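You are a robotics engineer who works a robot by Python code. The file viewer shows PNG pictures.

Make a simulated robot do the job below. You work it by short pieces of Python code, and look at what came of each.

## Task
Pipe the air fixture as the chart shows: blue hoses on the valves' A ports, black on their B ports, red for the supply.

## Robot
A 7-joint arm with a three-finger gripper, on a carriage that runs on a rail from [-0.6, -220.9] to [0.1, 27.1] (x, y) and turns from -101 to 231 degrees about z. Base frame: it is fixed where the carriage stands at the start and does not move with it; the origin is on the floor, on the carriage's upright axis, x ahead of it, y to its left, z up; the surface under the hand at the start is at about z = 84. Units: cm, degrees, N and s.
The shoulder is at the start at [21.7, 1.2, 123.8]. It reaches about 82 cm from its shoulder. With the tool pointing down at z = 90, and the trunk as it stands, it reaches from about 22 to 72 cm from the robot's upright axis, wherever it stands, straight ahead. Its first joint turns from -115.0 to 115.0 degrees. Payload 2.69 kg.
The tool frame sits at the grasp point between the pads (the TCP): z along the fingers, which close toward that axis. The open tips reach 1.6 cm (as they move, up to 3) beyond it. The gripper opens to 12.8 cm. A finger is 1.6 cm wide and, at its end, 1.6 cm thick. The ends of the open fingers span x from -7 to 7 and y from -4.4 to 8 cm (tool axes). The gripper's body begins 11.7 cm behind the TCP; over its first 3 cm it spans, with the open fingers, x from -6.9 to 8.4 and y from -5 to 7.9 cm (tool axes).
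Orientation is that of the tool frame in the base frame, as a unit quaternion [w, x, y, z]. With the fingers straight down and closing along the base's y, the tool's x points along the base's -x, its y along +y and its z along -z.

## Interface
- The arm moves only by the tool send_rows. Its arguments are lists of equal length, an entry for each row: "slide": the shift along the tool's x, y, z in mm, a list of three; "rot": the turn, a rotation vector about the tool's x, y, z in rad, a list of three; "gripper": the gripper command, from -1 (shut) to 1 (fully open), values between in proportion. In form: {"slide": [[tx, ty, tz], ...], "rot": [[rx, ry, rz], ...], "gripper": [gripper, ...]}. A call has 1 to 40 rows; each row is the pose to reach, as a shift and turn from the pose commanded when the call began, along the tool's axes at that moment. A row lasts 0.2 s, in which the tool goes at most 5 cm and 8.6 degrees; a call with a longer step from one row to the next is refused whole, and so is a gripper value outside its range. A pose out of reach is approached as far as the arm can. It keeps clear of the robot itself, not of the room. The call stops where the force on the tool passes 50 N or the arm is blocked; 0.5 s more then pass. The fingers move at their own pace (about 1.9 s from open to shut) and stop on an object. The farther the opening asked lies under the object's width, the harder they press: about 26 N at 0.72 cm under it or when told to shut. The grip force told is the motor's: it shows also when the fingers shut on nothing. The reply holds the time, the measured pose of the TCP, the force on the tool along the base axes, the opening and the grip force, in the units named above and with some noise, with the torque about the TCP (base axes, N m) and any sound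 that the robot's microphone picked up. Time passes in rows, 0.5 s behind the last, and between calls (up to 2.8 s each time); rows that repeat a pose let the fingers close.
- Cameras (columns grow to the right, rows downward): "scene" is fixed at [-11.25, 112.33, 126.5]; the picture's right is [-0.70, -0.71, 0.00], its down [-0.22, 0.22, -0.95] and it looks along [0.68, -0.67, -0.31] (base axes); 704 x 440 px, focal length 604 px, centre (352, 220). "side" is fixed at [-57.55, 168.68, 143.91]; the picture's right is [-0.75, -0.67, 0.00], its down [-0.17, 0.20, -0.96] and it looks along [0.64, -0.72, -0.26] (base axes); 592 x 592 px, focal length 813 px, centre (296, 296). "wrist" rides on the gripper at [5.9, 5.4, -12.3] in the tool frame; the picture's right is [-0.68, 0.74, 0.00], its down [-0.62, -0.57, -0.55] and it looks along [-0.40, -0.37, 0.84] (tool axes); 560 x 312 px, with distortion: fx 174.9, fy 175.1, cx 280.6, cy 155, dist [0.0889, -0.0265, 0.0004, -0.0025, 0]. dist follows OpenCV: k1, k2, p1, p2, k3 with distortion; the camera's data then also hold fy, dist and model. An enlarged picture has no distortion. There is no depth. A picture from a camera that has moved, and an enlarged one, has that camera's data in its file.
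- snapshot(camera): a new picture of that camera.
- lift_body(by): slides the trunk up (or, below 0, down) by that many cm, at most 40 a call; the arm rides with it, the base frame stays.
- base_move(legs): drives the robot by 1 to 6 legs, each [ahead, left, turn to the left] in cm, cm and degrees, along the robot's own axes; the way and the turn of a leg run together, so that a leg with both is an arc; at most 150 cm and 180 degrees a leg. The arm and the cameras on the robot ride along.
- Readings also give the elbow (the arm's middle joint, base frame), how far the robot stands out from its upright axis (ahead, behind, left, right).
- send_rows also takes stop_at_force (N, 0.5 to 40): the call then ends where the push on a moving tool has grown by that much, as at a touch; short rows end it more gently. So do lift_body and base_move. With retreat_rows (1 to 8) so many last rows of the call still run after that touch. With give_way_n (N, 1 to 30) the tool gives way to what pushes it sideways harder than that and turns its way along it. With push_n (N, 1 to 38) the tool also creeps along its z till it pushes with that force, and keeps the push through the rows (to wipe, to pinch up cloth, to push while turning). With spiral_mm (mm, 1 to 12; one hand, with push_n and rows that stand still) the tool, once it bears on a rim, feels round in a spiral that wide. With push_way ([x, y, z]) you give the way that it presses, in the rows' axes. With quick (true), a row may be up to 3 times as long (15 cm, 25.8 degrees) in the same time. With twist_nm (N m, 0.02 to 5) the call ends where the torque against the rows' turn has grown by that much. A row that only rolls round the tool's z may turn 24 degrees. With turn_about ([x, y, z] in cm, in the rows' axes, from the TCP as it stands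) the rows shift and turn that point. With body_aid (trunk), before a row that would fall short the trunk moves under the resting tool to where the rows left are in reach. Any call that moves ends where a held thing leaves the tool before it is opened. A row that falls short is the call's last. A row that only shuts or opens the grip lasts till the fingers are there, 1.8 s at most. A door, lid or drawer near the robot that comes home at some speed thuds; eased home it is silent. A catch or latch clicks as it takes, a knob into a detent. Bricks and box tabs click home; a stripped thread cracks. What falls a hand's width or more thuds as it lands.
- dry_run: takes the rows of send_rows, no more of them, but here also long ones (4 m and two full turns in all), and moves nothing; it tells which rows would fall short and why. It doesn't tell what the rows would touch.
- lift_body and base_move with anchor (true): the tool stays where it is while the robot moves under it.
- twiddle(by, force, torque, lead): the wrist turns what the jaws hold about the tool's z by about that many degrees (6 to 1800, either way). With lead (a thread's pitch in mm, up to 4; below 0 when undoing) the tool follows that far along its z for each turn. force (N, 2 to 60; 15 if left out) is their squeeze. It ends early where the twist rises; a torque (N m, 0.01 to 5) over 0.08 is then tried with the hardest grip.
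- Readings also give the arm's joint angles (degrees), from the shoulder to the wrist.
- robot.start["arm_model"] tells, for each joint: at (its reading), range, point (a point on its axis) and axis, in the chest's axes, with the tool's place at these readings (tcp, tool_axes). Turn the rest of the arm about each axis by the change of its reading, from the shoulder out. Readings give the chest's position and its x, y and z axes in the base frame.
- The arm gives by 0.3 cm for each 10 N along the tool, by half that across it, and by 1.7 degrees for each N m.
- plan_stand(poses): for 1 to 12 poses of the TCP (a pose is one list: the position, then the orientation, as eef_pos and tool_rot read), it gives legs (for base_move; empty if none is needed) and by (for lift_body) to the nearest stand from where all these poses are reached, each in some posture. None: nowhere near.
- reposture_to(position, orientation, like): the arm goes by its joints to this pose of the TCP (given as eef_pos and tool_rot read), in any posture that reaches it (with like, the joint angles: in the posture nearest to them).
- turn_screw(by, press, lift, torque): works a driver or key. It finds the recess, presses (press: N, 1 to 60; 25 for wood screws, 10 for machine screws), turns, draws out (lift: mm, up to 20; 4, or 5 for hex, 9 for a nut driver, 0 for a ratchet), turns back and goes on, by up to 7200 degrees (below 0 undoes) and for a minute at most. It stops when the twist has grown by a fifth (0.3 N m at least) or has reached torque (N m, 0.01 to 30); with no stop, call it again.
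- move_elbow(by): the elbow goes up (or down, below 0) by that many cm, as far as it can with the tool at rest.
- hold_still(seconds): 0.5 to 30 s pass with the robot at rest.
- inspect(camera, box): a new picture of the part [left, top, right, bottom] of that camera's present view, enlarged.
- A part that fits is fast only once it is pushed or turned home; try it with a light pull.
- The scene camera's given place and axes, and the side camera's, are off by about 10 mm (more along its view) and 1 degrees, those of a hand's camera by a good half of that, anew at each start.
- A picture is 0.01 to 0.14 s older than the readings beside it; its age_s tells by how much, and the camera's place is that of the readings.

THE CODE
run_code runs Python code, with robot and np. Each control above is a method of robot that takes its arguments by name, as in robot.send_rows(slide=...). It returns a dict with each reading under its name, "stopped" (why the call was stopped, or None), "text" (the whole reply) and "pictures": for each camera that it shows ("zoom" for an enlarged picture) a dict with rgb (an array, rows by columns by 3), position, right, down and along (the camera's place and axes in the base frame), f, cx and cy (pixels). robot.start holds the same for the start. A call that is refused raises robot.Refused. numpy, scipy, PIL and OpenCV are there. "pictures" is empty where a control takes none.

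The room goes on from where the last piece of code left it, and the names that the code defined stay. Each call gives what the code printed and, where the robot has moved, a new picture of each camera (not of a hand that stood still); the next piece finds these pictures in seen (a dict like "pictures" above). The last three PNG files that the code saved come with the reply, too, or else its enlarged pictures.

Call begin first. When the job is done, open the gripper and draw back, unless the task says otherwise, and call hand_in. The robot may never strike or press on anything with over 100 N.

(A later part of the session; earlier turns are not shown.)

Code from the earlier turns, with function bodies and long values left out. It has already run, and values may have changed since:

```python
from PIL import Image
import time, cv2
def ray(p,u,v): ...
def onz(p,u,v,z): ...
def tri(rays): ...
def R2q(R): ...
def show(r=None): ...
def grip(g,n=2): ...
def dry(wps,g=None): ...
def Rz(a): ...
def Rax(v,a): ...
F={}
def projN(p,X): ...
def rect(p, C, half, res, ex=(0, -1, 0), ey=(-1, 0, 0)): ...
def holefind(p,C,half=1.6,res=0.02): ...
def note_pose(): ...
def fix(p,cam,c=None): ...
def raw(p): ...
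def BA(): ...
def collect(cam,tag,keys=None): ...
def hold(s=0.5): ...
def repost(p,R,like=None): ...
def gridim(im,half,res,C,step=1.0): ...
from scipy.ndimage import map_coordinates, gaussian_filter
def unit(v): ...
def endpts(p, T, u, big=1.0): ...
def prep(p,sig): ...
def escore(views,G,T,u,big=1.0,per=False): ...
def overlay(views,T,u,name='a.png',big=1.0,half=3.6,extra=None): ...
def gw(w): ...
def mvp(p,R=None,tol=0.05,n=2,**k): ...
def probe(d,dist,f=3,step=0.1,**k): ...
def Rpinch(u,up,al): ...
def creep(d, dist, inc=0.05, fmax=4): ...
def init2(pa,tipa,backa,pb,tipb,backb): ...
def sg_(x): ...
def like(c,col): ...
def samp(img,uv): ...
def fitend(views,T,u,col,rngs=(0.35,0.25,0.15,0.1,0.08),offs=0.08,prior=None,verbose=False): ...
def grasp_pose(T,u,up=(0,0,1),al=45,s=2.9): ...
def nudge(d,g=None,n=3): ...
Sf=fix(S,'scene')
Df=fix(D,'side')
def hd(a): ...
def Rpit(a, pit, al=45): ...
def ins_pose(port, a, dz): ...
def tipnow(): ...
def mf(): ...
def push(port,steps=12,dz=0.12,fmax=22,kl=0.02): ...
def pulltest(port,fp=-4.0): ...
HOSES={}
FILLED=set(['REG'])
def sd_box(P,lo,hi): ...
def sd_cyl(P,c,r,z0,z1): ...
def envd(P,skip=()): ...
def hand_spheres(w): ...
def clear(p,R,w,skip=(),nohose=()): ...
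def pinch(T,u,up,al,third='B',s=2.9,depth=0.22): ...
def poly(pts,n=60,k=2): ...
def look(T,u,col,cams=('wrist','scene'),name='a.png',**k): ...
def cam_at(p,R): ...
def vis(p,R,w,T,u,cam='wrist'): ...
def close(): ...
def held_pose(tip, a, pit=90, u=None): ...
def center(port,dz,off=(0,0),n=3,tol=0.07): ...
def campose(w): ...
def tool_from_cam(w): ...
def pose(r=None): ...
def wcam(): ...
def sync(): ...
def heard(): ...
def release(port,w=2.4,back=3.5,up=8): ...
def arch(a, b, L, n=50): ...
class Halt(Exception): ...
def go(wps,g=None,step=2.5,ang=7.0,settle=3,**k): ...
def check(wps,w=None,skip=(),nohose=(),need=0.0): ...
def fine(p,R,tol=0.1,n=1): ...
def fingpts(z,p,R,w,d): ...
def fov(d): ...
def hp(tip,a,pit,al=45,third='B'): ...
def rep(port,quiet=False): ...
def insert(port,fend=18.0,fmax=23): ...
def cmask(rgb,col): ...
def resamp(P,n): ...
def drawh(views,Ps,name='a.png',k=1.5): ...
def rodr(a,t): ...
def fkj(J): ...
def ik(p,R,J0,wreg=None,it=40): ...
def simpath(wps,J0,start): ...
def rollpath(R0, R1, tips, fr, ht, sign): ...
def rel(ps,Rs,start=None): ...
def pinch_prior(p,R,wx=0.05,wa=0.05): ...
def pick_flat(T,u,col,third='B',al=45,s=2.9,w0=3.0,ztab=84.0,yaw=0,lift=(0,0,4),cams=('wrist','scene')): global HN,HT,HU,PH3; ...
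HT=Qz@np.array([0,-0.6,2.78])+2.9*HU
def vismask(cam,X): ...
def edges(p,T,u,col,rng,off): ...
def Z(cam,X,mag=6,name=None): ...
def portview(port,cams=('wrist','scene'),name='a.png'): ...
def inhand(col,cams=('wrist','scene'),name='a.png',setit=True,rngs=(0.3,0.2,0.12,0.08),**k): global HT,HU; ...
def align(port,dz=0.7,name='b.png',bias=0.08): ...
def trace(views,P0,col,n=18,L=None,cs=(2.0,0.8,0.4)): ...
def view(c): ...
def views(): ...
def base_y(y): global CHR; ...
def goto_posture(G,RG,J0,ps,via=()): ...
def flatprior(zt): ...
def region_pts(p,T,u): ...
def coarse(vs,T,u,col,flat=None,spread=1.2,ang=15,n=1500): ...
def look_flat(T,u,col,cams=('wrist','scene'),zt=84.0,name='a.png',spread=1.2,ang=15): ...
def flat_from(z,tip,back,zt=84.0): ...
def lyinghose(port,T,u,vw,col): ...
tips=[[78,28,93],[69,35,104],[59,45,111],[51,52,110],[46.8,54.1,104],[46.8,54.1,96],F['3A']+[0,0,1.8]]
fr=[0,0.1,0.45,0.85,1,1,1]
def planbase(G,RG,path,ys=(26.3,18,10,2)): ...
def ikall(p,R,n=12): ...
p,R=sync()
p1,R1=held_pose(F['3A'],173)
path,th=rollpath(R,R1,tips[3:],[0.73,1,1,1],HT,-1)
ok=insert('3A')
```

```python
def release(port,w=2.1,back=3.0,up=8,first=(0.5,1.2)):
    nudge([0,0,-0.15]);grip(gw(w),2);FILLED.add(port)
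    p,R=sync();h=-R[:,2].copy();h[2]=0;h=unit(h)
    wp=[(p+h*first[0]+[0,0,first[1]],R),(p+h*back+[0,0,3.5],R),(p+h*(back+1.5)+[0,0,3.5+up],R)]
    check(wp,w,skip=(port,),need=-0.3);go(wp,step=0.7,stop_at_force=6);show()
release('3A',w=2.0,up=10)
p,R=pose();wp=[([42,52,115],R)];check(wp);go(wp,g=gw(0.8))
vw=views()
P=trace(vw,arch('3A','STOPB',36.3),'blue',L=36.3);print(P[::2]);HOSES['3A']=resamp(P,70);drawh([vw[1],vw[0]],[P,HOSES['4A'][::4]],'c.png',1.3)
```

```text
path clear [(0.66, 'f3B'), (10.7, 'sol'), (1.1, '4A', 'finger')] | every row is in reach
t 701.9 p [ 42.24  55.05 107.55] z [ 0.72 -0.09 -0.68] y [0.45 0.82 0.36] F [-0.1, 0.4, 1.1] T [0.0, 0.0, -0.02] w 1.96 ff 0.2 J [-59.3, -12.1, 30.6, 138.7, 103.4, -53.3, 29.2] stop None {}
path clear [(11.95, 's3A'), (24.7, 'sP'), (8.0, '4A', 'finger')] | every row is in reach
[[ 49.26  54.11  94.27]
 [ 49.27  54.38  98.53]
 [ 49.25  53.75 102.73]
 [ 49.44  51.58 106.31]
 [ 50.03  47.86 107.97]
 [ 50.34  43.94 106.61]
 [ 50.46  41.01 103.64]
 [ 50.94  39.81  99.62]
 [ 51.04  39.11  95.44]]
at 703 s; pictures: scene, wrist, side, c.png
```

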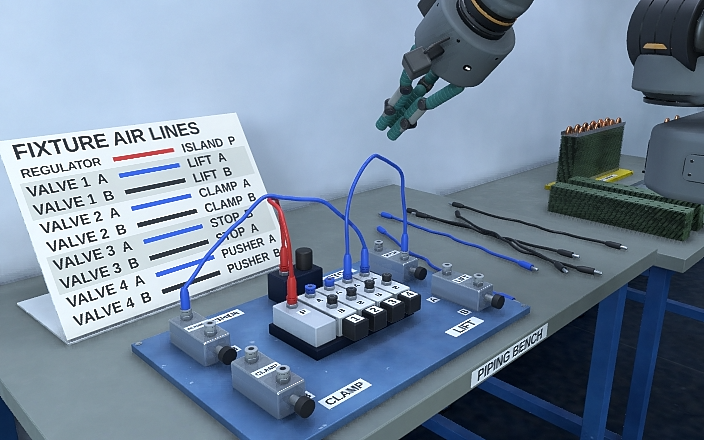

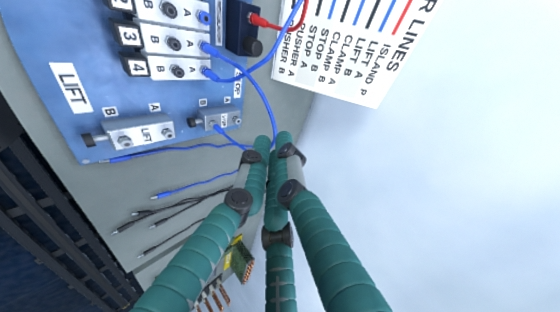

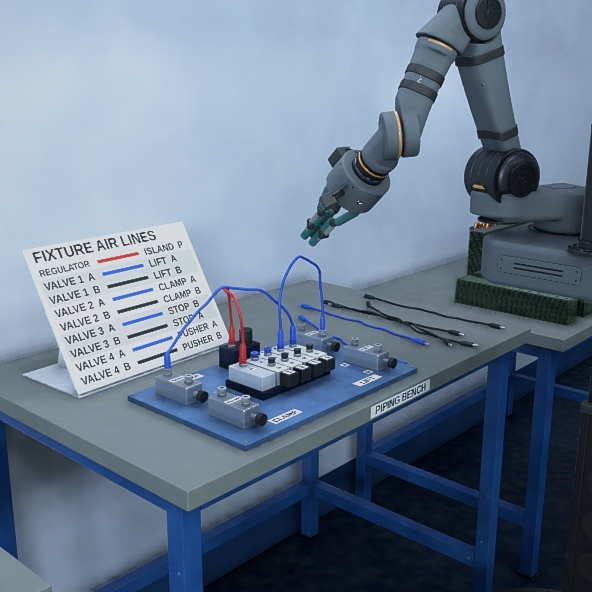

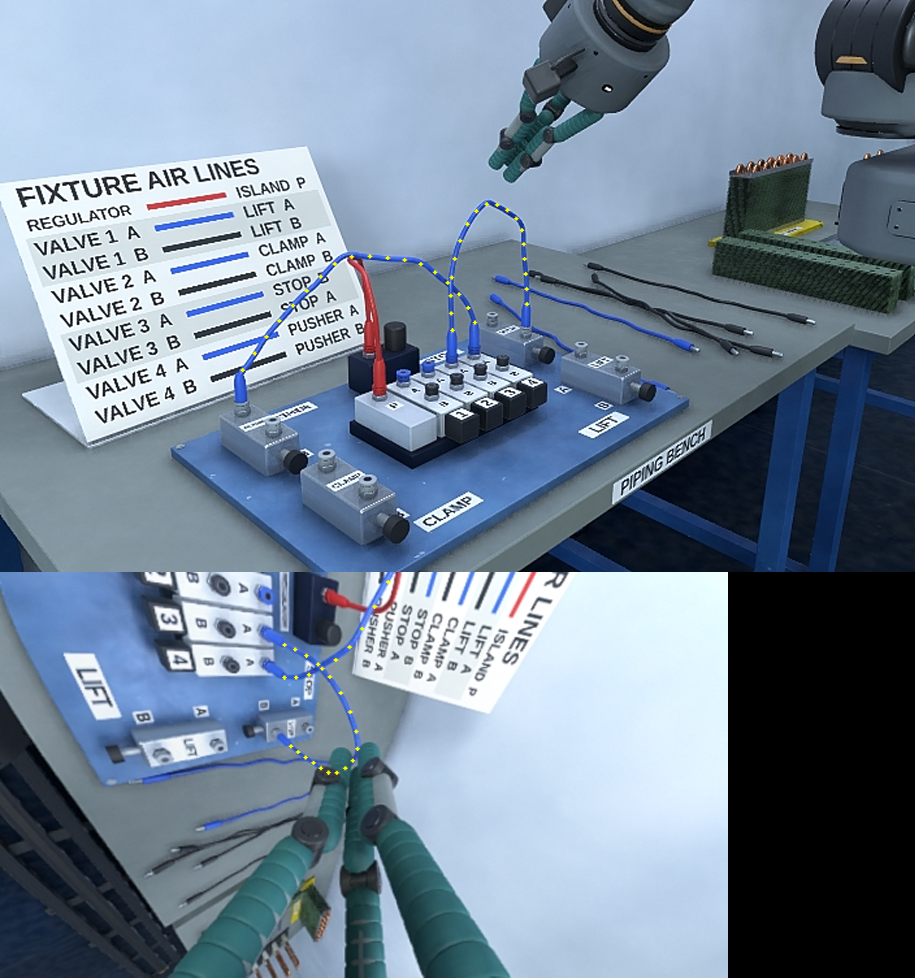

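```python
for a in(105,115,125,135): print(a,clear(*hp(F['4B']-[0,0,1.45],a,90,45),2.0),clear(*hp(F['4B']+[0,-3,3],a,90,45),1.6))
T=np.array([29.5,-5.8,84.6]);u=unit([-1,0,0]);G,RG=pinch(T,u,[0,0,1],45,'B');hov=G-5*u+[0,0,5]
path=[hp([38,-4,102],178,0),hp([42,4,116],160,20),hp([38,22,114],130,50),hp([35,32,105],120,80),hp([36,34,99],120,90),hp([42,44,96],122,90),hp(F['4B']-[0,0,1.4],122,90)]
opts=planbase(G,RG,path,(20,12,5))
for a in(-85,-95,-105):
    Te=F['4B']+31*hd(a);Te[2]=84.6
    for al in(47,53): print(a,al,clear(*pinch(Te,hd(a),[0,0,1],al,'B'),3))
```

```text
105 ((-0.13, 'f3B'), (5.5, 'sP'), (-0.5, 'red', 'body')) ((3.62, 'f4B'), (10.1, 'sP'), (2.6, '3A', 'finger'))
115 ((0.18, 'f3B'), (5.7, 'sP'), (1.8, 'red', 'body')) ((3.65, 'f4B'), (10.2, 'sP'), (3.6, '3A', 'finger'))
125 ((0.35, 'f4B'), (6.7, 'sP'), (2.6, '4A', 'finger')) ((3.71, 'f4B'), (10.9, 'sP'), (3.8, '4A', 'finger'))
135 ((0.35, 'f4B'), (8.3, 'sP'), (2.8, '4A', 'finger')) ((3.81, 'f4B'), (12.1, 'sP'), (3.9, '4A', 'finger'))
20 [ 75. -60.  86.  61. -38.  93.  -5.] (0.0, 2, array([ -2., -75.,  85.,  40., -65., 109., 140.]))
20 [ 42. -19.  78.  85. -38.  72.   3.] (0.01, 2, array([-15., -60.,  76.,  63., -59.,  93., 153.]))
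12 [ 11.  14.  76.  96. -38.  61.   9.] (0.01, 2, array([-80.,  21.,  80.,  53., -67.,  91., 142.]))
12 [ 32. -16.  76.  96. -30.  62.  11.] (0.01, 1, array([-44., -28.,  82.,  49., -64., 100., 143.]))
12 [ 86. -83.  90.  50. -34. 102.  -4.] (0.01, 2, array([-31., -44.,  92.,  26., -71., 118., 129.]))
12 [ 56. -48.  78.  85. -26.  73.   7.] (0.01, 6, array([-41., -31.,  83.,  46., -65., 102., 142.]))
12 [-21.  57.  80.  79. -48.  74.  -4.] (0.01, 5, array([-81.,  22.,  80.,  53., -67.,  91., 141.]))
-85 47 ((-0.25, 'table'), (1.4, 'fLIFTA'), (-0.1, '3A', 'body'))
-85 53 ((-0.17, 'table'), (3.1, 'fLIFTA'), (1.4, '3A', 'body'))
-95 47 ((-0.25, 'table'), (0.9, 'fLIFTA'), (1.2, '3A', 'body'))
-95 53 ((-0.17, 'table'), (2.6, 'fLIFTA'), (2.7, '3A', 'body'))
-105 47 ((-0.25, 'table'), (1.3, 'fLIFTA'), (2.5, '3A', 'body'))
-105 53 ((-0.17, 'table'), (2.9, 'fLIFTA'), (4.1, '3A', 'body'))
at 703 s; pictures: none, as the robot has not moved
```

```python
def to_neutral(p,like,a=180):
    Rm=Rpit(a,45)@Rz(120);J,e=ik(np.array(p,float),Rm,like);print(np.round(J),round(e,2));repost(p,Rm,J);show()
p,R=pose();wp=[([46,44,120],R)];check(wp);go(wp)
base_y(14)
to_neutral([52,6,112],[25,-15,20,110,-15,55,20])
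wp=[(hov+[0,0,5],RG),(hov,RG)]
print(dry(wp+[(G,RG)]+path)['text'])
check(wp,3.4);go(wp,g=gw(3.4));show()
T,u,vs=look_flat(T,u,'black')
```

```text
path clear [(18.65, 's4A'), (30.9, 'sP'), (7.6, '3A', 'finger')] | every row is in reach
base [0.43, 13.78, 0.1] None
[ 23. -20.  16. 114. -16.  58.  11.] 0.01
t 711.1 p [ 52.01   5.92 112.06] z [-0. -0. -1.] y [ 0.5   0.87 -0.  ] F [0.3, 0.8, 0.0] T [-0.02, 0.02, -0.02] w 0.76 ff 0.1 J [22.5, -18.9, 16.7, 114.3, -15.5, 57.4, 11.3] stop None {}
every row is in reach
path clear [(4.66, 'table'), (11.6, 'table'), (32.4, '3A', 'body')] | every row is in reach
t 714.2 p [38.84 -5.56 91.94] z [-0.7  -0.   -0.71] y [ 0.35  0.87 -0.35] F [-0.1, 0.0, 0.1] T [-0.02, -0.02, 0.01] w 3.38 ff 0.0 J [27.0, -8.9, 71.4, 86.1, -36.0, 78.6, 0.0] stop None {}
coarse 0.41
tip [30.68 -6.06 84.61] u [-0.92 -0.39  0.01] {'inl': [14, 23], 'off': [[0.02, -0.0]]}
at 714 s; pictures: scene, wrist, side, a.png
```

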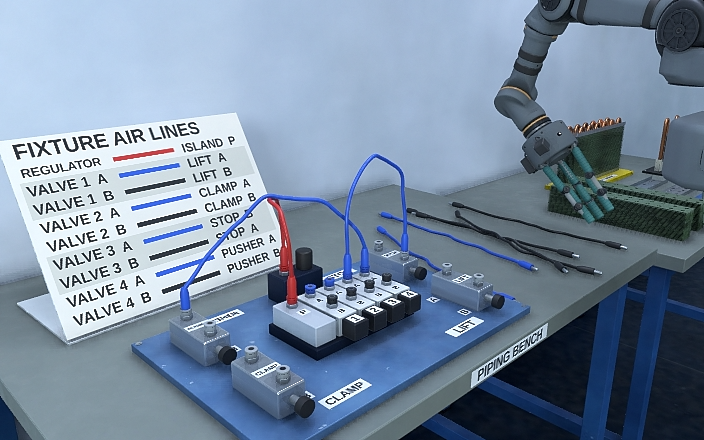

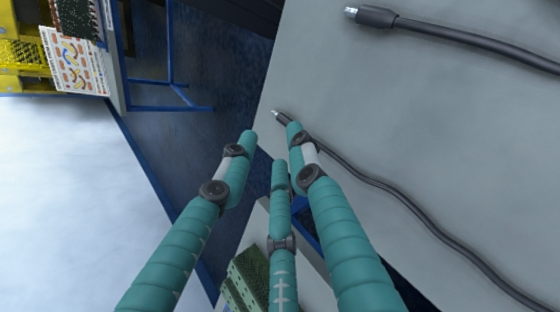

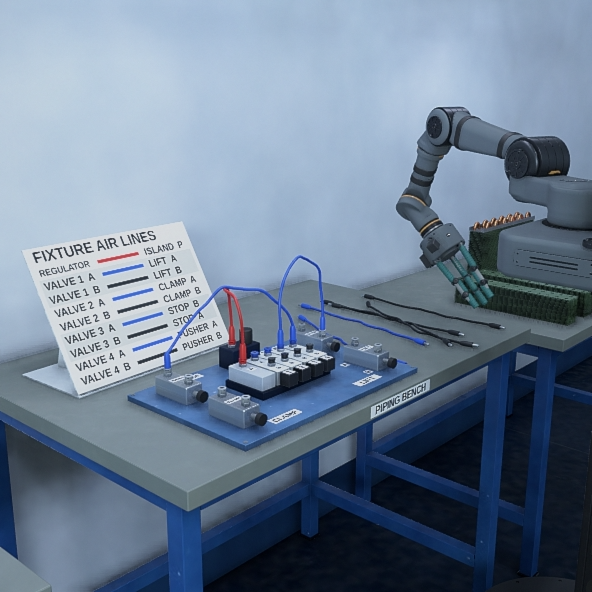

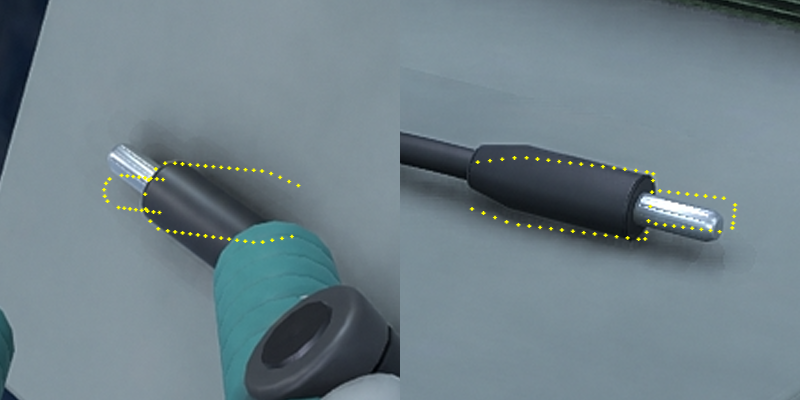

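```python
for v in vs:
    c=projN(v,np.array([33.3,-5.6,84.6]))[0].astype(int);col=v['rgb'][c[1]-50:c[1]+50:5,c[0]];print(col.tolist())
def like(c,col):
    R,G,B=c[...,0],c[...,1],c[...,2];s=R+G+B+30
    if col=='red': return sg_(((R-np.maximum(G,B))/s-0.12)/0.03)
    if col=='blue': return sg_(((B-np.maximum(R,G))/s-0.19)/0.025)
    ch=(c.max(-1)-c.min(-1))/s
    if col=='black': return sg_((0.14-ch)/0.02)*sg_((135-c.mean(-1))/12)*sg_((0.018-(G-R)/s)/0.005)
    return sg_((0.16-ch)/0.02)*sg_((0.10-(G-R)/s)/0.015)
def coarse(vs,T,u,col,flat=None,spread=1.2,ang=15,n=1500):
    rg=np.random.default_rng(0);T=np.array(T,float);u=unit(u);C=T-2.6*u;Ls=[]
    for v in vs:
        c=v['rgb'].astype(np.float32);L=like(c,col);teal=sg_(((c[...,1]-c[...,0])/(c.sum(2)+30)-0.12)/0.02)*sg_((0.06-(c[...,2]-c[...,1])/(c.sum(2)+30))/0.02)
        Ls.append(cv2.GaussianBlur((L*(1-teal)+0.4*teal).astype(np.float32),(0,0),2))
    def sc(C,u):
        t=0
        for v,L in zip(vs,Ls):
            I,O=region_pts(v,C+2.6*u,u);uv=projN(v,np.vstack([I,O]))[0];a=map_coordinates(L,[uv[:,1],uv[:,0]],order=1,cval=0)
            t+=a[:len(I)].mean()-a[len(I):].mean()
        return t
    best=(sc(C,u),C,u)
    for k,(sp,an,m) in enumerate(((spread,ang,n),(spread/3,ang/2,n//3),(spread/8,ang/4,n//4))):
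        C0,u0=best[1:]
        for i in range(m):
            c=C0+rg.normal(0,sp/1.5,3);uu=u0+rg.normal(0,np.radians(an)/1.5,3)
            if flat is not None: c[2]=flat+0.6;uu[2]=0
            uu=unit(uu);s=sc(c,uu)
            if s>best[0]: best=(s,c,uu)
    print('coarse',round(best[0]/len(vs),2));return best[1]+2.6*best[2],best[2]
T,u,vs=look_flat([30.5,-5.6,84.6],[-1,0,0],'black',spread=0.8,ang=10)
Image.fromarray(np.hstack([(like(v['rgb'].astype(np.float32),'black')*255).astype(np.uint8)[:312] for v in vs])).save('b.png')
```

```text
[[105, 117, 125], [96, 107, 113], [85, 94, 99], [70, 79, 84], [55, 60, 64], [46, 53, 59], [69, 77, 86], [95, 106, 115], [70, 78, 88], [75, 80, 89], [77, 82, 91], [56, 62, 72], [48, 54, 65], [43, 53, 63], [88, 121, 130], [82, 125, 135], [84, 126, 135], [86, 124, 133], [112, 142, 150], [121, 144, 153]]
[[127, 147, 157], [124, 143, 154], [126, 142, 153], [128, 145, 154], [123, 141, 152], [122, 141, 151], [121, 138, 149], [48, 60, 73], [71, 78, 92], [68, 75, 87], [57, 66, 77], [48, 56, 65], [35, 41, 48], [22, 28, 33], [17, 23, 26], [46, 54, 58], [90, 100, 108], [111, 126, 135], [119, 136, 147], [124, 143, 152]]
coarse 0.09
tip [30.57 -4.81 84.69] u [-1.    0.01  0.01] {'inl': [9, 19], 'off': [[0.01, -0.06]]}
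at 714 s; pictures: a.png, b.png
```

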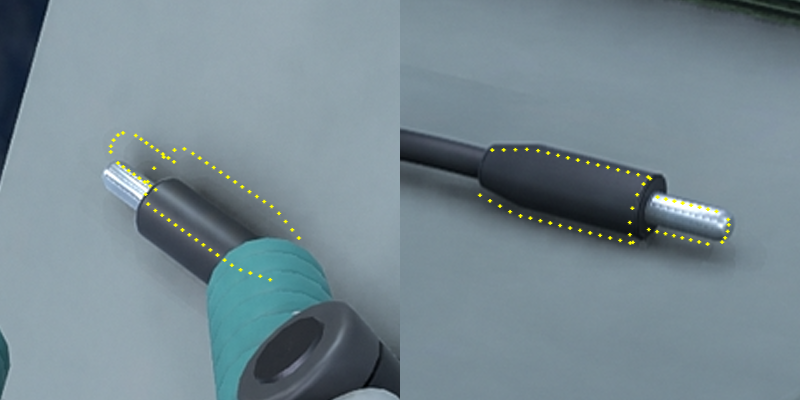

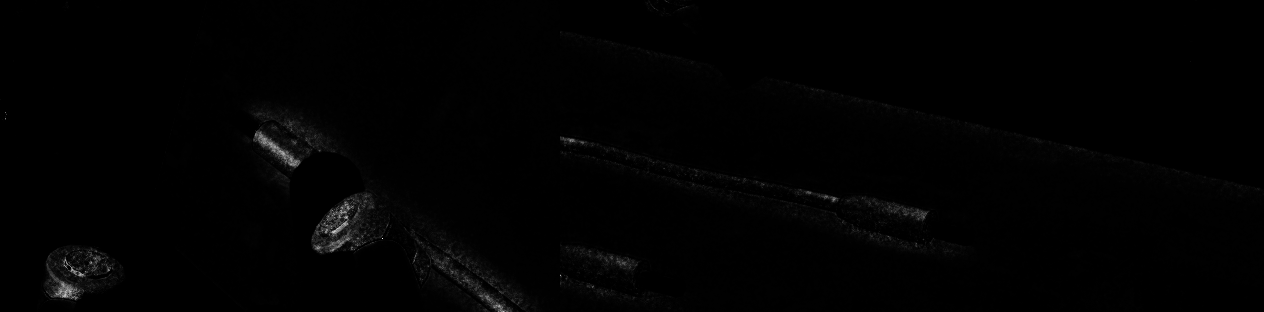

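```python
def like(c,col):
    R,G,B=c[...,0],c[...,1],c[...,2];s=R+G+B+30
    if col=='red': return sg_(((R-np.maximum(G,B))/s-0.12)/0.03)
    if col=='blue': return sg_(((B-np.maximum(R,G))/s-0.19)/0.025)
    ch=(c.max(-1)-c.min(-1))/s
    if col=='black':
        m=c.mean(-1);return sg_((0.17-ch)/0.02)*sg_((135-m)/10)*sg_((0.10-(G-R)/s)/0.012)*sg_((B-2*G+R+1.0+(85-m)*0.08)/1.5)
    return sg_((0.16-ch)/0.02)*sg_((0.10-(G-R)/s)/0.015)
T,u,vs=look_flat([30.5,-5.4,84.6],[-1,0,0],'black',spread=0.8,ang=10)
Image.fromarray(np.hstack([(like(cv2.GaussianBlur(v['rgb'].astype(np.float32),(0,0),0.7),'black')*255).astype(np.uint8)[:312] for v in vs])).save('b.png')
```

```text
coarse 0.68
tip [30.47 -5.46 84.52] u [-1.    0.   -0.02] {'inl': [36, 42], 'off': [[0.03, 0.01]]}
at 714 s; pictures: a.png, b.png
```

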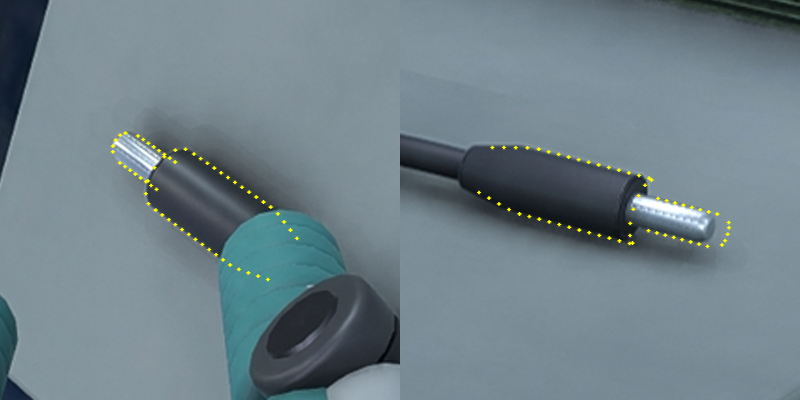

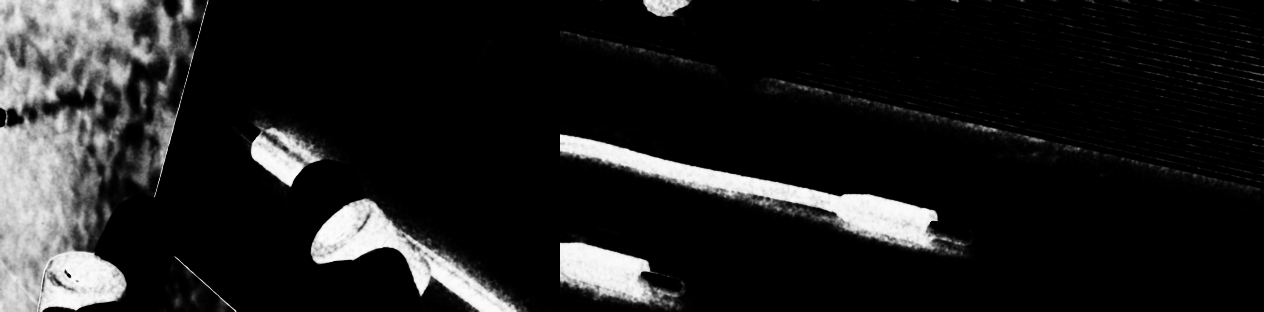

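```python
def _edges0(p,T,u,col,rng,off):
    if '_f' not in p: p['_f']=cv2.GaussianBlur(p['rgb'].astype(np.float32),(0,0),0.7)
    img=p['_f']
    P,N,L=endpts(p,T,u);uv,zc=projN(p,P);uv=uv+off;d=projN(p,P+0.02*N)[0]+off-uv;d/=np.linalg.norm(d,axis=1)[:,None]+1e-9
    k=p['f']/zc.mean();t=np.arange(-rng*k,rng*k+0.01,0.25);dl=max(1.2,0.03*k)
    q=uv[:,None]+t[None,:,None]*d[:,None]
    ci=samp(img,q-dl*d[:,None]);co=samp(img,q+dl*d[:,None]);cii=samp(img,q-2.5*dl*d[:,None]);coo=samp(img,q+2.5*dl*d[:,None])
    g=np.linalg.norm(np.sqrt(ci)-np.sqrt(co),axis=-1)
    st=((L==0)|(L==3))[:,None]
    if col=='black':
        li=np.where(st,like(cii,'stem'),(0.35*sg_((110-cii.mean(-1))/10)+0.65*like(cii,col))*sg_((co.mean(-1)-ci.mean(-1))/4+1))*1.3
    else: li=np.where(st,like(cii,'stem'),like(cii,col)*(1-0.7*like(coo,col)))
    sc=g*li*np.exp(-0.5*(t/(0.8*rng*k))**2)
    j=sc.argmax(1);ii=np.arange(len(j));s=sc[ii,j]
    H,W=img.shape[:2];ok=(uv[:,0]>2)&(uv[:,0]<W-3)&(uv[:,1]>2)&(uv[:,1]<H-3)&(j>0)&(j<len(t)-1)
    return q[ii,j],d,np.clip((s-0.35)/1.0,0,1)*ok,k
pick_flat(T+[0.08,0,0],u,'black',lift=(1,0.5,7));
```

```text
tip [30.59 -5.6  84.57] u [-1.    0.   -0.01] {'inl': [36], 'off': []}
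lateral 0.08 yaw 0.2 along -0.04
touch [-0.07 -0.03  0.07] [-0.28 -0.17  0.72]
t 723.3 p [34.81 -5.49 87.28] z [-0.71  0.   -0.71] y [ 0.36  0.86 -0.36] F [-0.3, 0.6, -0.2] T [0.0, 0.0, 0.0] w 1.64 ff 25.7 J [28.2, -9.0, 77.2, 91.3, -34.1, 65.8, 7.8] stop None {}
tip [31.6  -4.95 91.7 ] u [-1.    0.01 -0.01] {'inl': [31, 38], 'off': [[-0.08, 0.06]]} | pinch pt [-0.01 -0.79  2.75] u [-0.01  0.7   0.71] angle 44.5 moved [ 0.13 -0.02  0.05]
at 726 s; pictures: scene, wrist, side, b.png, a.png
```

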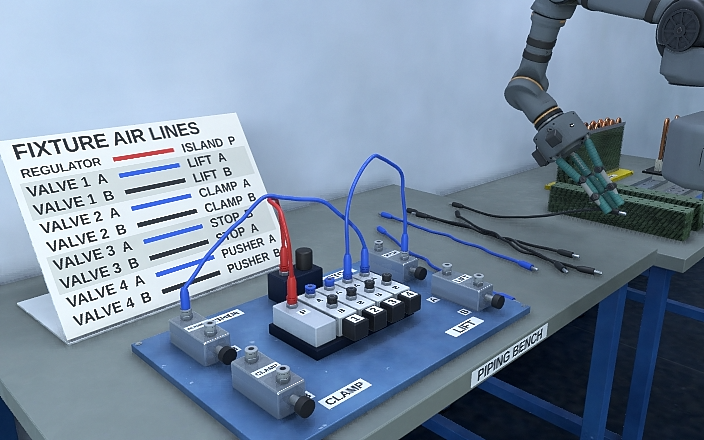

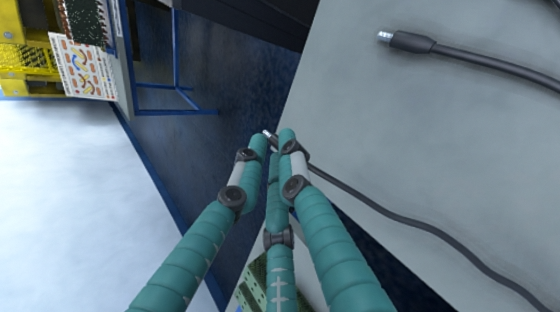

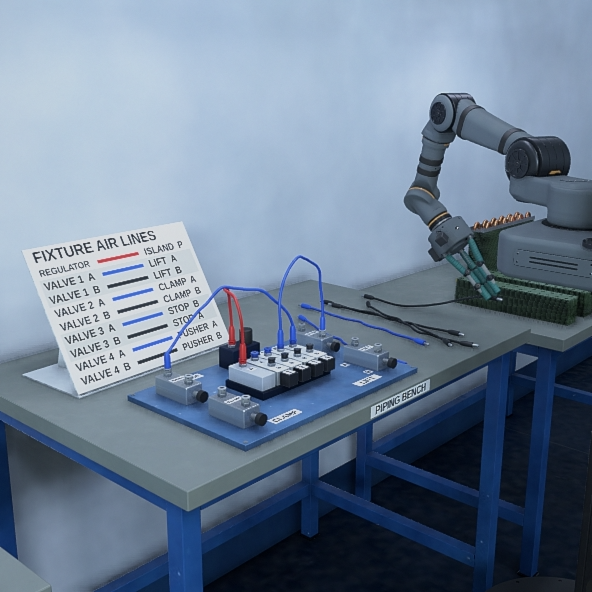

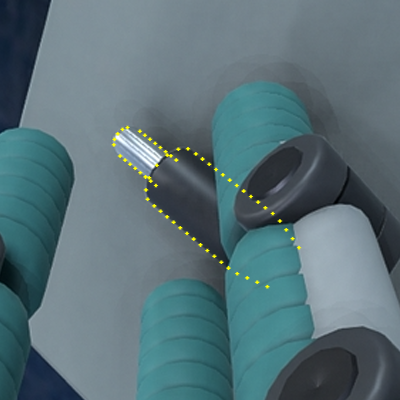

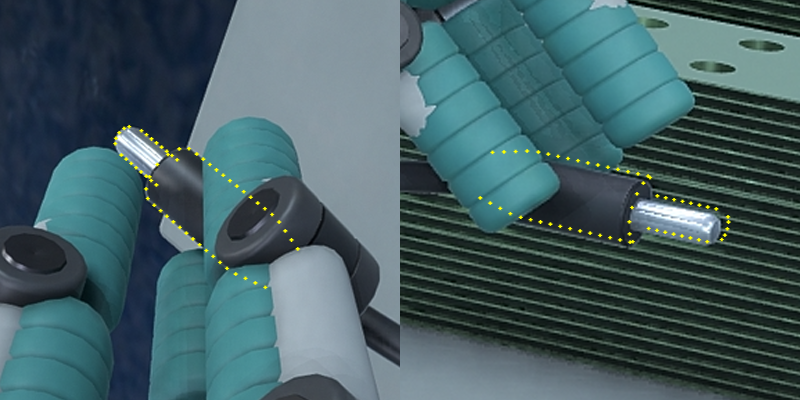

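```python
wp=[held_pose([40,-3,104],178,0),held_pose([46,4,117],170,25),held_pose([42,22,116],135,50),held_pose([37,31,112],118,70)]
wp2=[held_pose([36,33,104],116,88),held_pose([37,35,98],116,90),held_pose([42,44,96],118,90),held_pose(F['4B']+[0,0,1.8],118,90)]
check(wp+wp2);go(wp,step=1.3,ang=4,stop_at_force=6);hold(1.5);show()
```

```text
path clear [(2.68, 'f3B'), (9.0, 'sP'), (2.6, '4A', 'finger')] | every row is in reach
t 755.3 p [ 36.74  31.67 117.07] z [ 0.19 -0.37 -0.91] y [0.98 0.   0.2 ] F [0.4, 0.1, -0.3] T [0.01, 0.01, -0.01] w 1.64 ff 25.4 J [-45.3, -4.4, -3.0, 133.5, -45.9, 72.7, 136.4] stop None {}
at 756 s; pictures: scene, wrist, side
```

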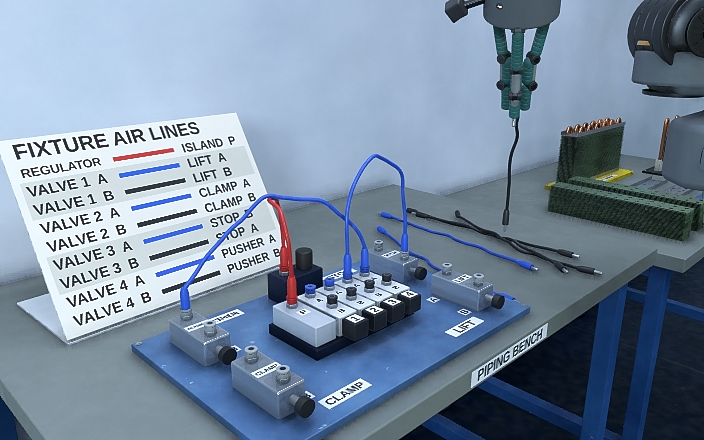

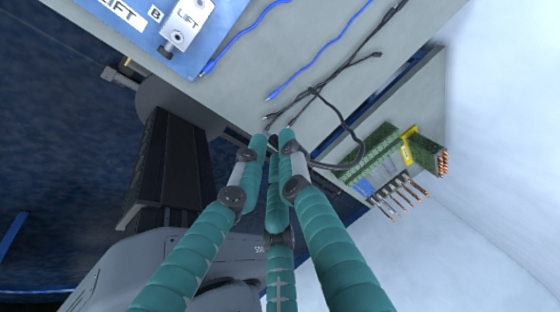

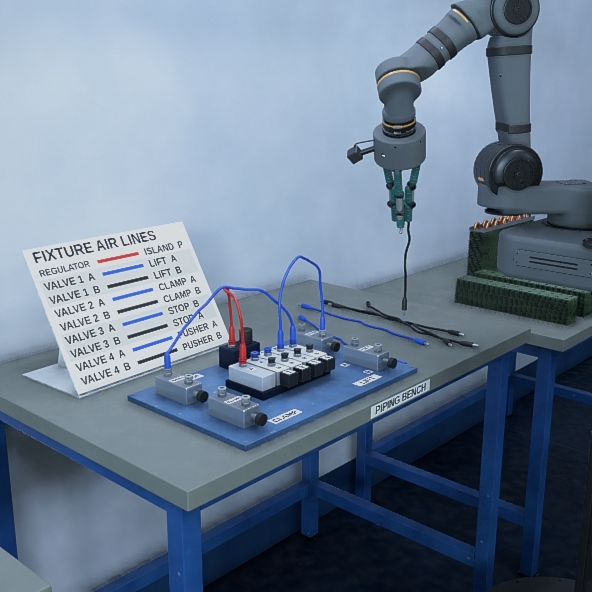

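```python
w=fix(seen['wrist'],'wrist')
print(tri([ray(w,311,90),ray(Sf,506,217),ray(Df,404,304)]))
wp=[held_pose([35,39,112],105,72)]
check(wp+[held_pose([35,40,103],108,85),held_pose([40,46,97],116,90),held_pose(F['4B']+[0,0,1.8],118,90)]);go(wp,step=0.8,ang=3,stop_at_force=6);hold(1.5);show()
vw=views()
```

```text
(array([46.71, 14.46, 91.81]), [0.063, 0.071, 0.032])
path clear [(2.68, 'f3B'), (9.0, 'sP'), (2.6, '4A', 'finger')] | every row is in reach
t 766.1 p [ 34.63  39.88 116.87] z [ 0.1  -0.43 -0.9 ] y [ 0.95 -0.21  0.21] F [0.4, 0.5, 0.4] T [0.01, -0.02, 0.01] w 1.64 ff 25.7 J [-53.2, -3.9, 12.6, 115.0, -44.4, 85.9, 146.4] stop None {}
at 766 s; pictures: scene, wrist, side
```

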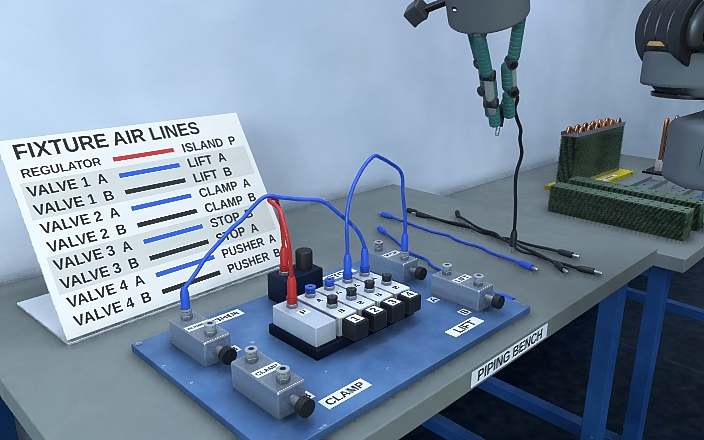

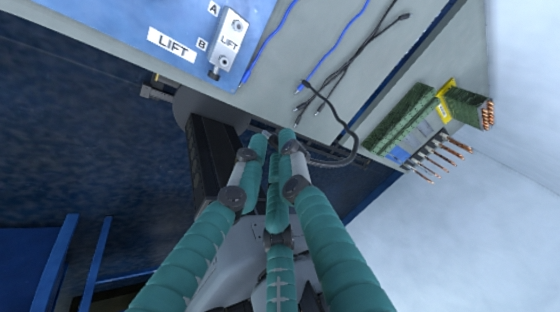

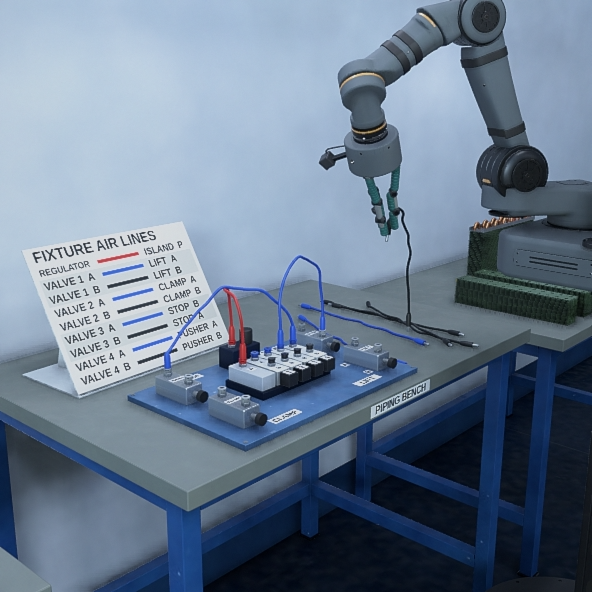

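```python
wp=[held_pose([36,42,105],107,82),held_pose([40,47,98],114,90),held_pose(F['4B']+[0,0,1.8],116,90)]
check(wp);go(wp,step=0.7,ang=3,stop_at_force=5);hold(1);show()
inhand('black',('wrist',),setit=False,rngs=(0.12,0.1,0.08),name='c.png')
align('4B')
o,vs=portview('4B',('wrist','scene'))
```

```text
path clear [(2.65, 'f3B'), (8.9, 'sP'), (2.6, '4A', 'finger')] | every row is in reach
t 778.7 p [43.51 52.58 97.19] z [ 0.3  -0.63 -0.71] y [0.94 0.05 0.34] F [-0.4, 1.3, 0.3] T [0.01, 0.0, 0.03] w 1.64 ff 25.8 J [-60.0, -3.5, 73.9, 59.5, -62.7, 95.7, 145.4] stop None {}
tip [44.42 50.57 92.93] u [-0.03  0.06 -1.  ] {'inl': [31], 'off': []} | pinch pt [-0.   -0.81  2.76] u [-0.01  0.75  0.66] angle 48.4 moved [ 0.09 -0.07 -0.13]
hole off [0.14 0.14 0.  ] 39.3 True correct by [-0.13 -0.01  0.  ] dz 0.61
hole off [0.01 0.14 0.  ] 41.8 True correct by [ 0.03 -0.03  0.  ] dz 0.62
tip-port [-0.03  0.08  0.62] u [ 0.  0. -1.]
at 786 s; pictures: scene, wrist, side, c.png, b.png, a.png
```

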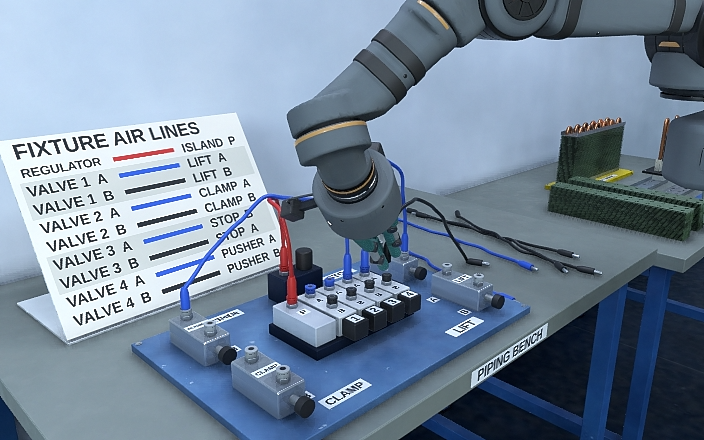

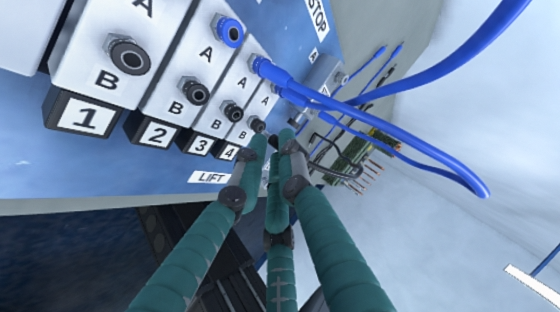

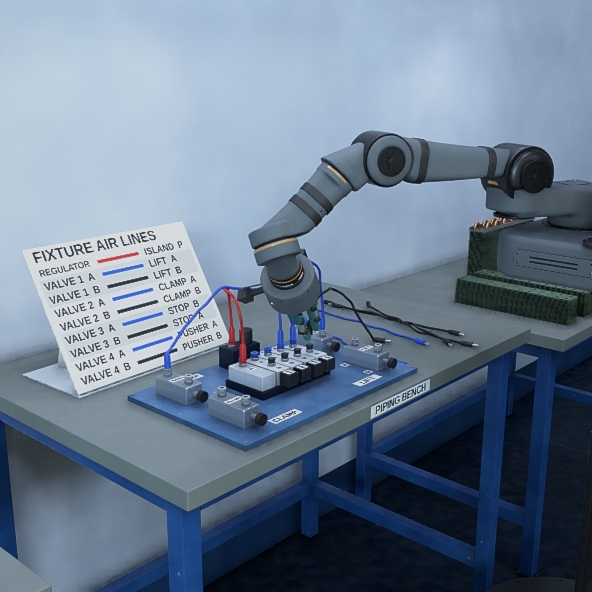

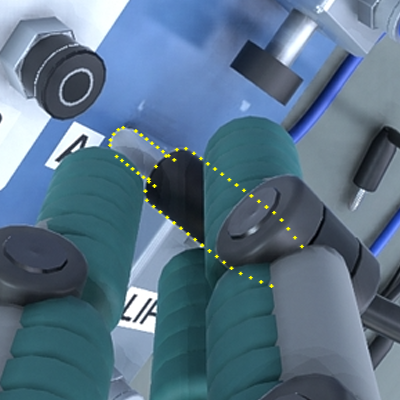

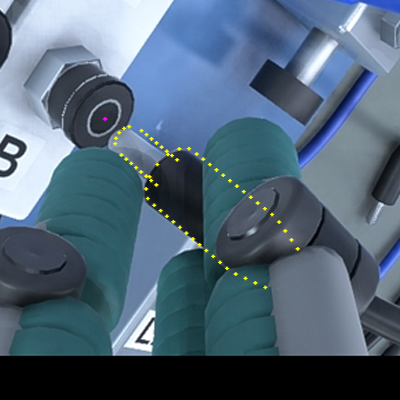

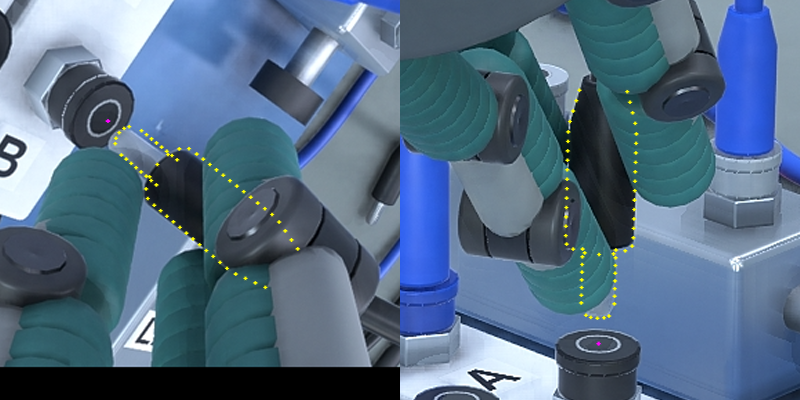

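```python
ok=insert('4B')
if ok: pulltest('4B')
o,vs=portview('4B',('wrist','scene'))
```

```text
d 0.08 xy -0.19 -0.04 F -0.2 0.6 0.9 w 1.64  
  d 0.04 xy 0.01 0.03 F -0.1 0.1 4.8 w 1.64  
  d 0.10 xy -0.15 -0.00 F 0.0 -0.1 9.7 w 1.64  
  d 0.10 xy -0.15 -0.00 F 0.0 -0.1 9.7 w 1.64  
SNAP False
tip-port [-0.15 -0.   -0.1 ] u [ 0.01 -0.   -1.  ]
at 792 s; pictures: scene, wrist, side, a.png
```

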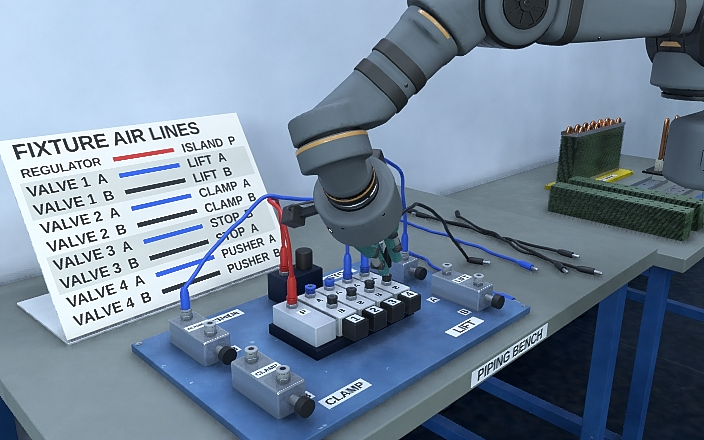

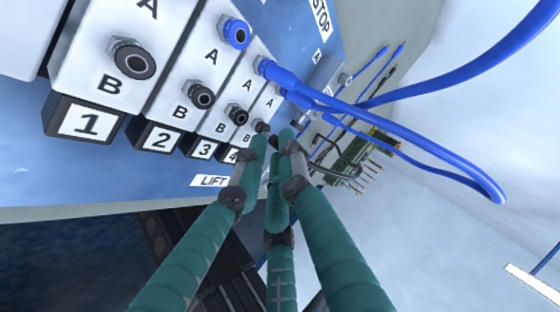

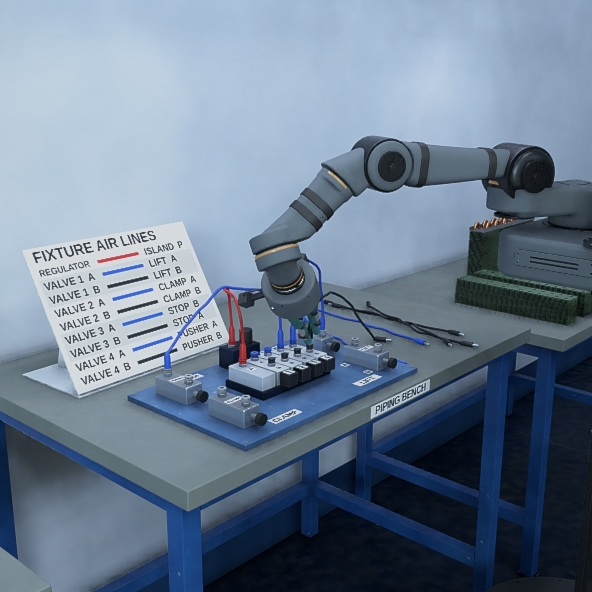

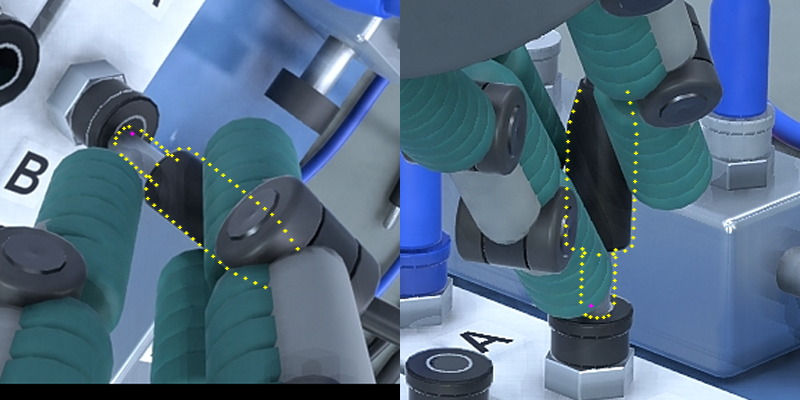

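```python
def retry(port,d):
    nudge([0,0,0.35]);nudge([0,0,0.4]);nudge([d[0],d[1],0]);sync();rep(port)
    return insert(port)
ok=retry('4B',[0.13,0.02])
if ok: pulltest('4B')
o,vs=portview('4B',('wrist','scene'))
```

```text
d -0.29 xy -0.05 -0.00 F 0.0 0.1 0.1 w 1.64  
  d 0.12 xy 0.05 0.07 F 0.1 -0.6 0.1 w 1.64  
  d 0.09 xy 0.17 0.03 F -0.3 -1.2 1.7 w 1.64  
  d 0.41 xy 0.13 0.04 F 0.7 -2.8 2.9 w 1.64  
  d 0.50 xy 0.04 -0.03 F 0.2 -0.7 6.0 w 1.64  
  d 0.80 xy 0.15 -0.06 F 0.3 -0.8 4.7 w 1.64  
  d 0.82 xy 0.15 -0.11 F 0.7 -0.1 7.0 w 1.64  
  d 0.91 xy 0.19 0.03 F 0.5 -0.2 11.0 w 1.64  
  d 0.99 xy 0.21 -0.07 F 0.9 -0.8 14.0 w 1.64  
  d 1.02 xy 0.21 -0.06 F 0.7 -0.2 14.6 w 1.64  
  d 1.31 xy 0.09 0.13 F 1.1 -0.7 11.8 w 1.64 ['heard: snap'] 
  d 1.47 xy 0.14 -0.05 F 0.3 0.5 14.4 w 1.64  
  d 1.47 xy 0.14 -0.06 F 0.3 0.9 18.1 w 1.64  
  d 1.50 xy 0.09 -0.08 F 0.3 0.9 18.1 w 1.64  
SNAP True
  d 1.47 xy 0.13 -0.05 F 0.1 -0.1 7.4 w 1.64  
  d 1.47 xy 0.13 -0.03 F 0.1 0.2 -3.0 w 1.64  
  d 1.47 xy 0.11 -0.02 F -2.1 -1.4 -6.8 w 1.64  
tip-port [ 0.01 -0.02 -1.49] u [-0.  0. -1.]
at 813 s; pictures: scene, wrist, side, a.png
```

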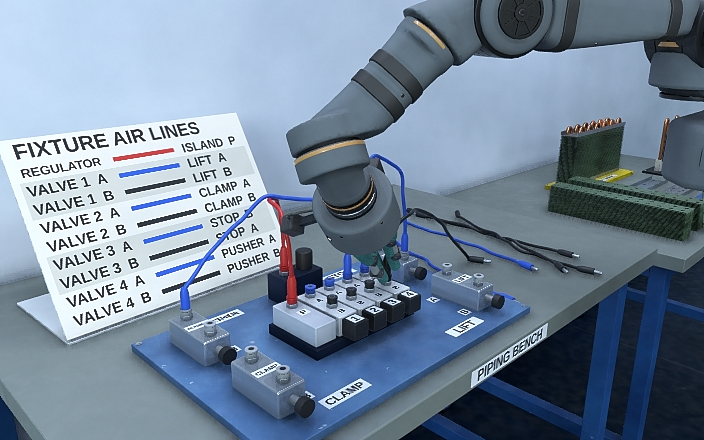

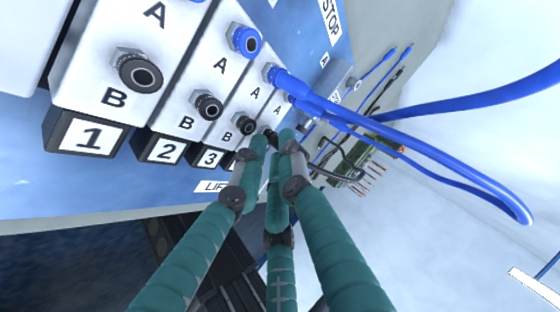

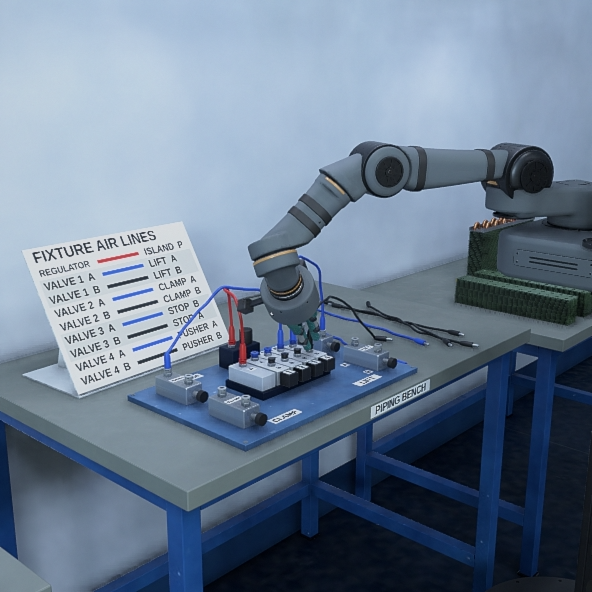

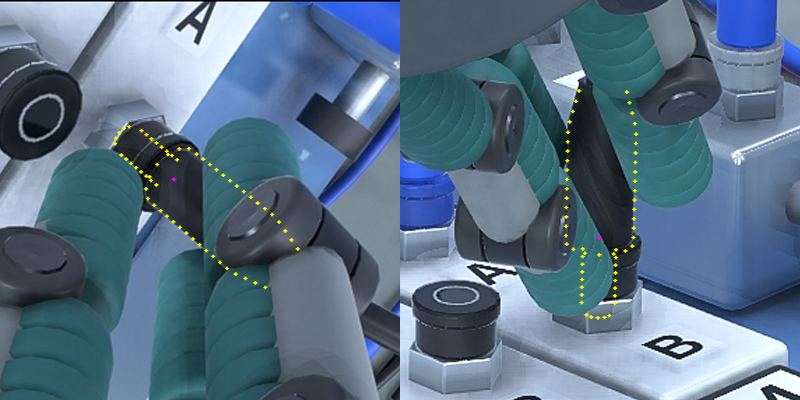

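```python
release('4B',w=2.0,back=2.5,up=11)
p,R=pose()
Rm=Rpit(150,45)@Rz(120)
wp=[([38,48,114],R),([42,26,110],Rm)]
check(wp);go(wp,g=gw(8));show()
vw=views();X=onz(vw[1],477,262,84.6);print(X)
z=Z('wrist',X,3,'a.png')
```

```text
path clear [(0.4, 'f3B'), (6.4, 'sP'), (2.1, 'red', 'body')] | every row is in reach
t 821.3 p [ 42.14  56.31 108.71] z [ 0.3  -0.64 -0.71] y [0.94 0.05 0.35] F [0.5, -0.5, 0.3] T [0.01, 0.02, 0.01] w 1.95 ff 0.1 J [-63.2, -2.5, 66.3, 46.8, -74.4, 121.6, 123.1] stop None {}
path clear [(12.21, 's4B'), (21.1, 'sP'), (5.0, '3A', 'finger')] | every row is in reach
t 825.2 p [ 42.16  25.75 110.05] z [-0.01  0.   -1.  ] y [ 0.87  0.5  -0.01] F [0.1, -0.7, 0.3] T [0.01, -0.04, 0.02] w 7.99 ff 0.0 J [-12.2, -9.6, 4.7, 138.6, -10.9, 43.2, 70.5] stop None {}
[47.33 22.27 84.6 ]
at 825 s; pictures: scene, wrist, side, a.png
```

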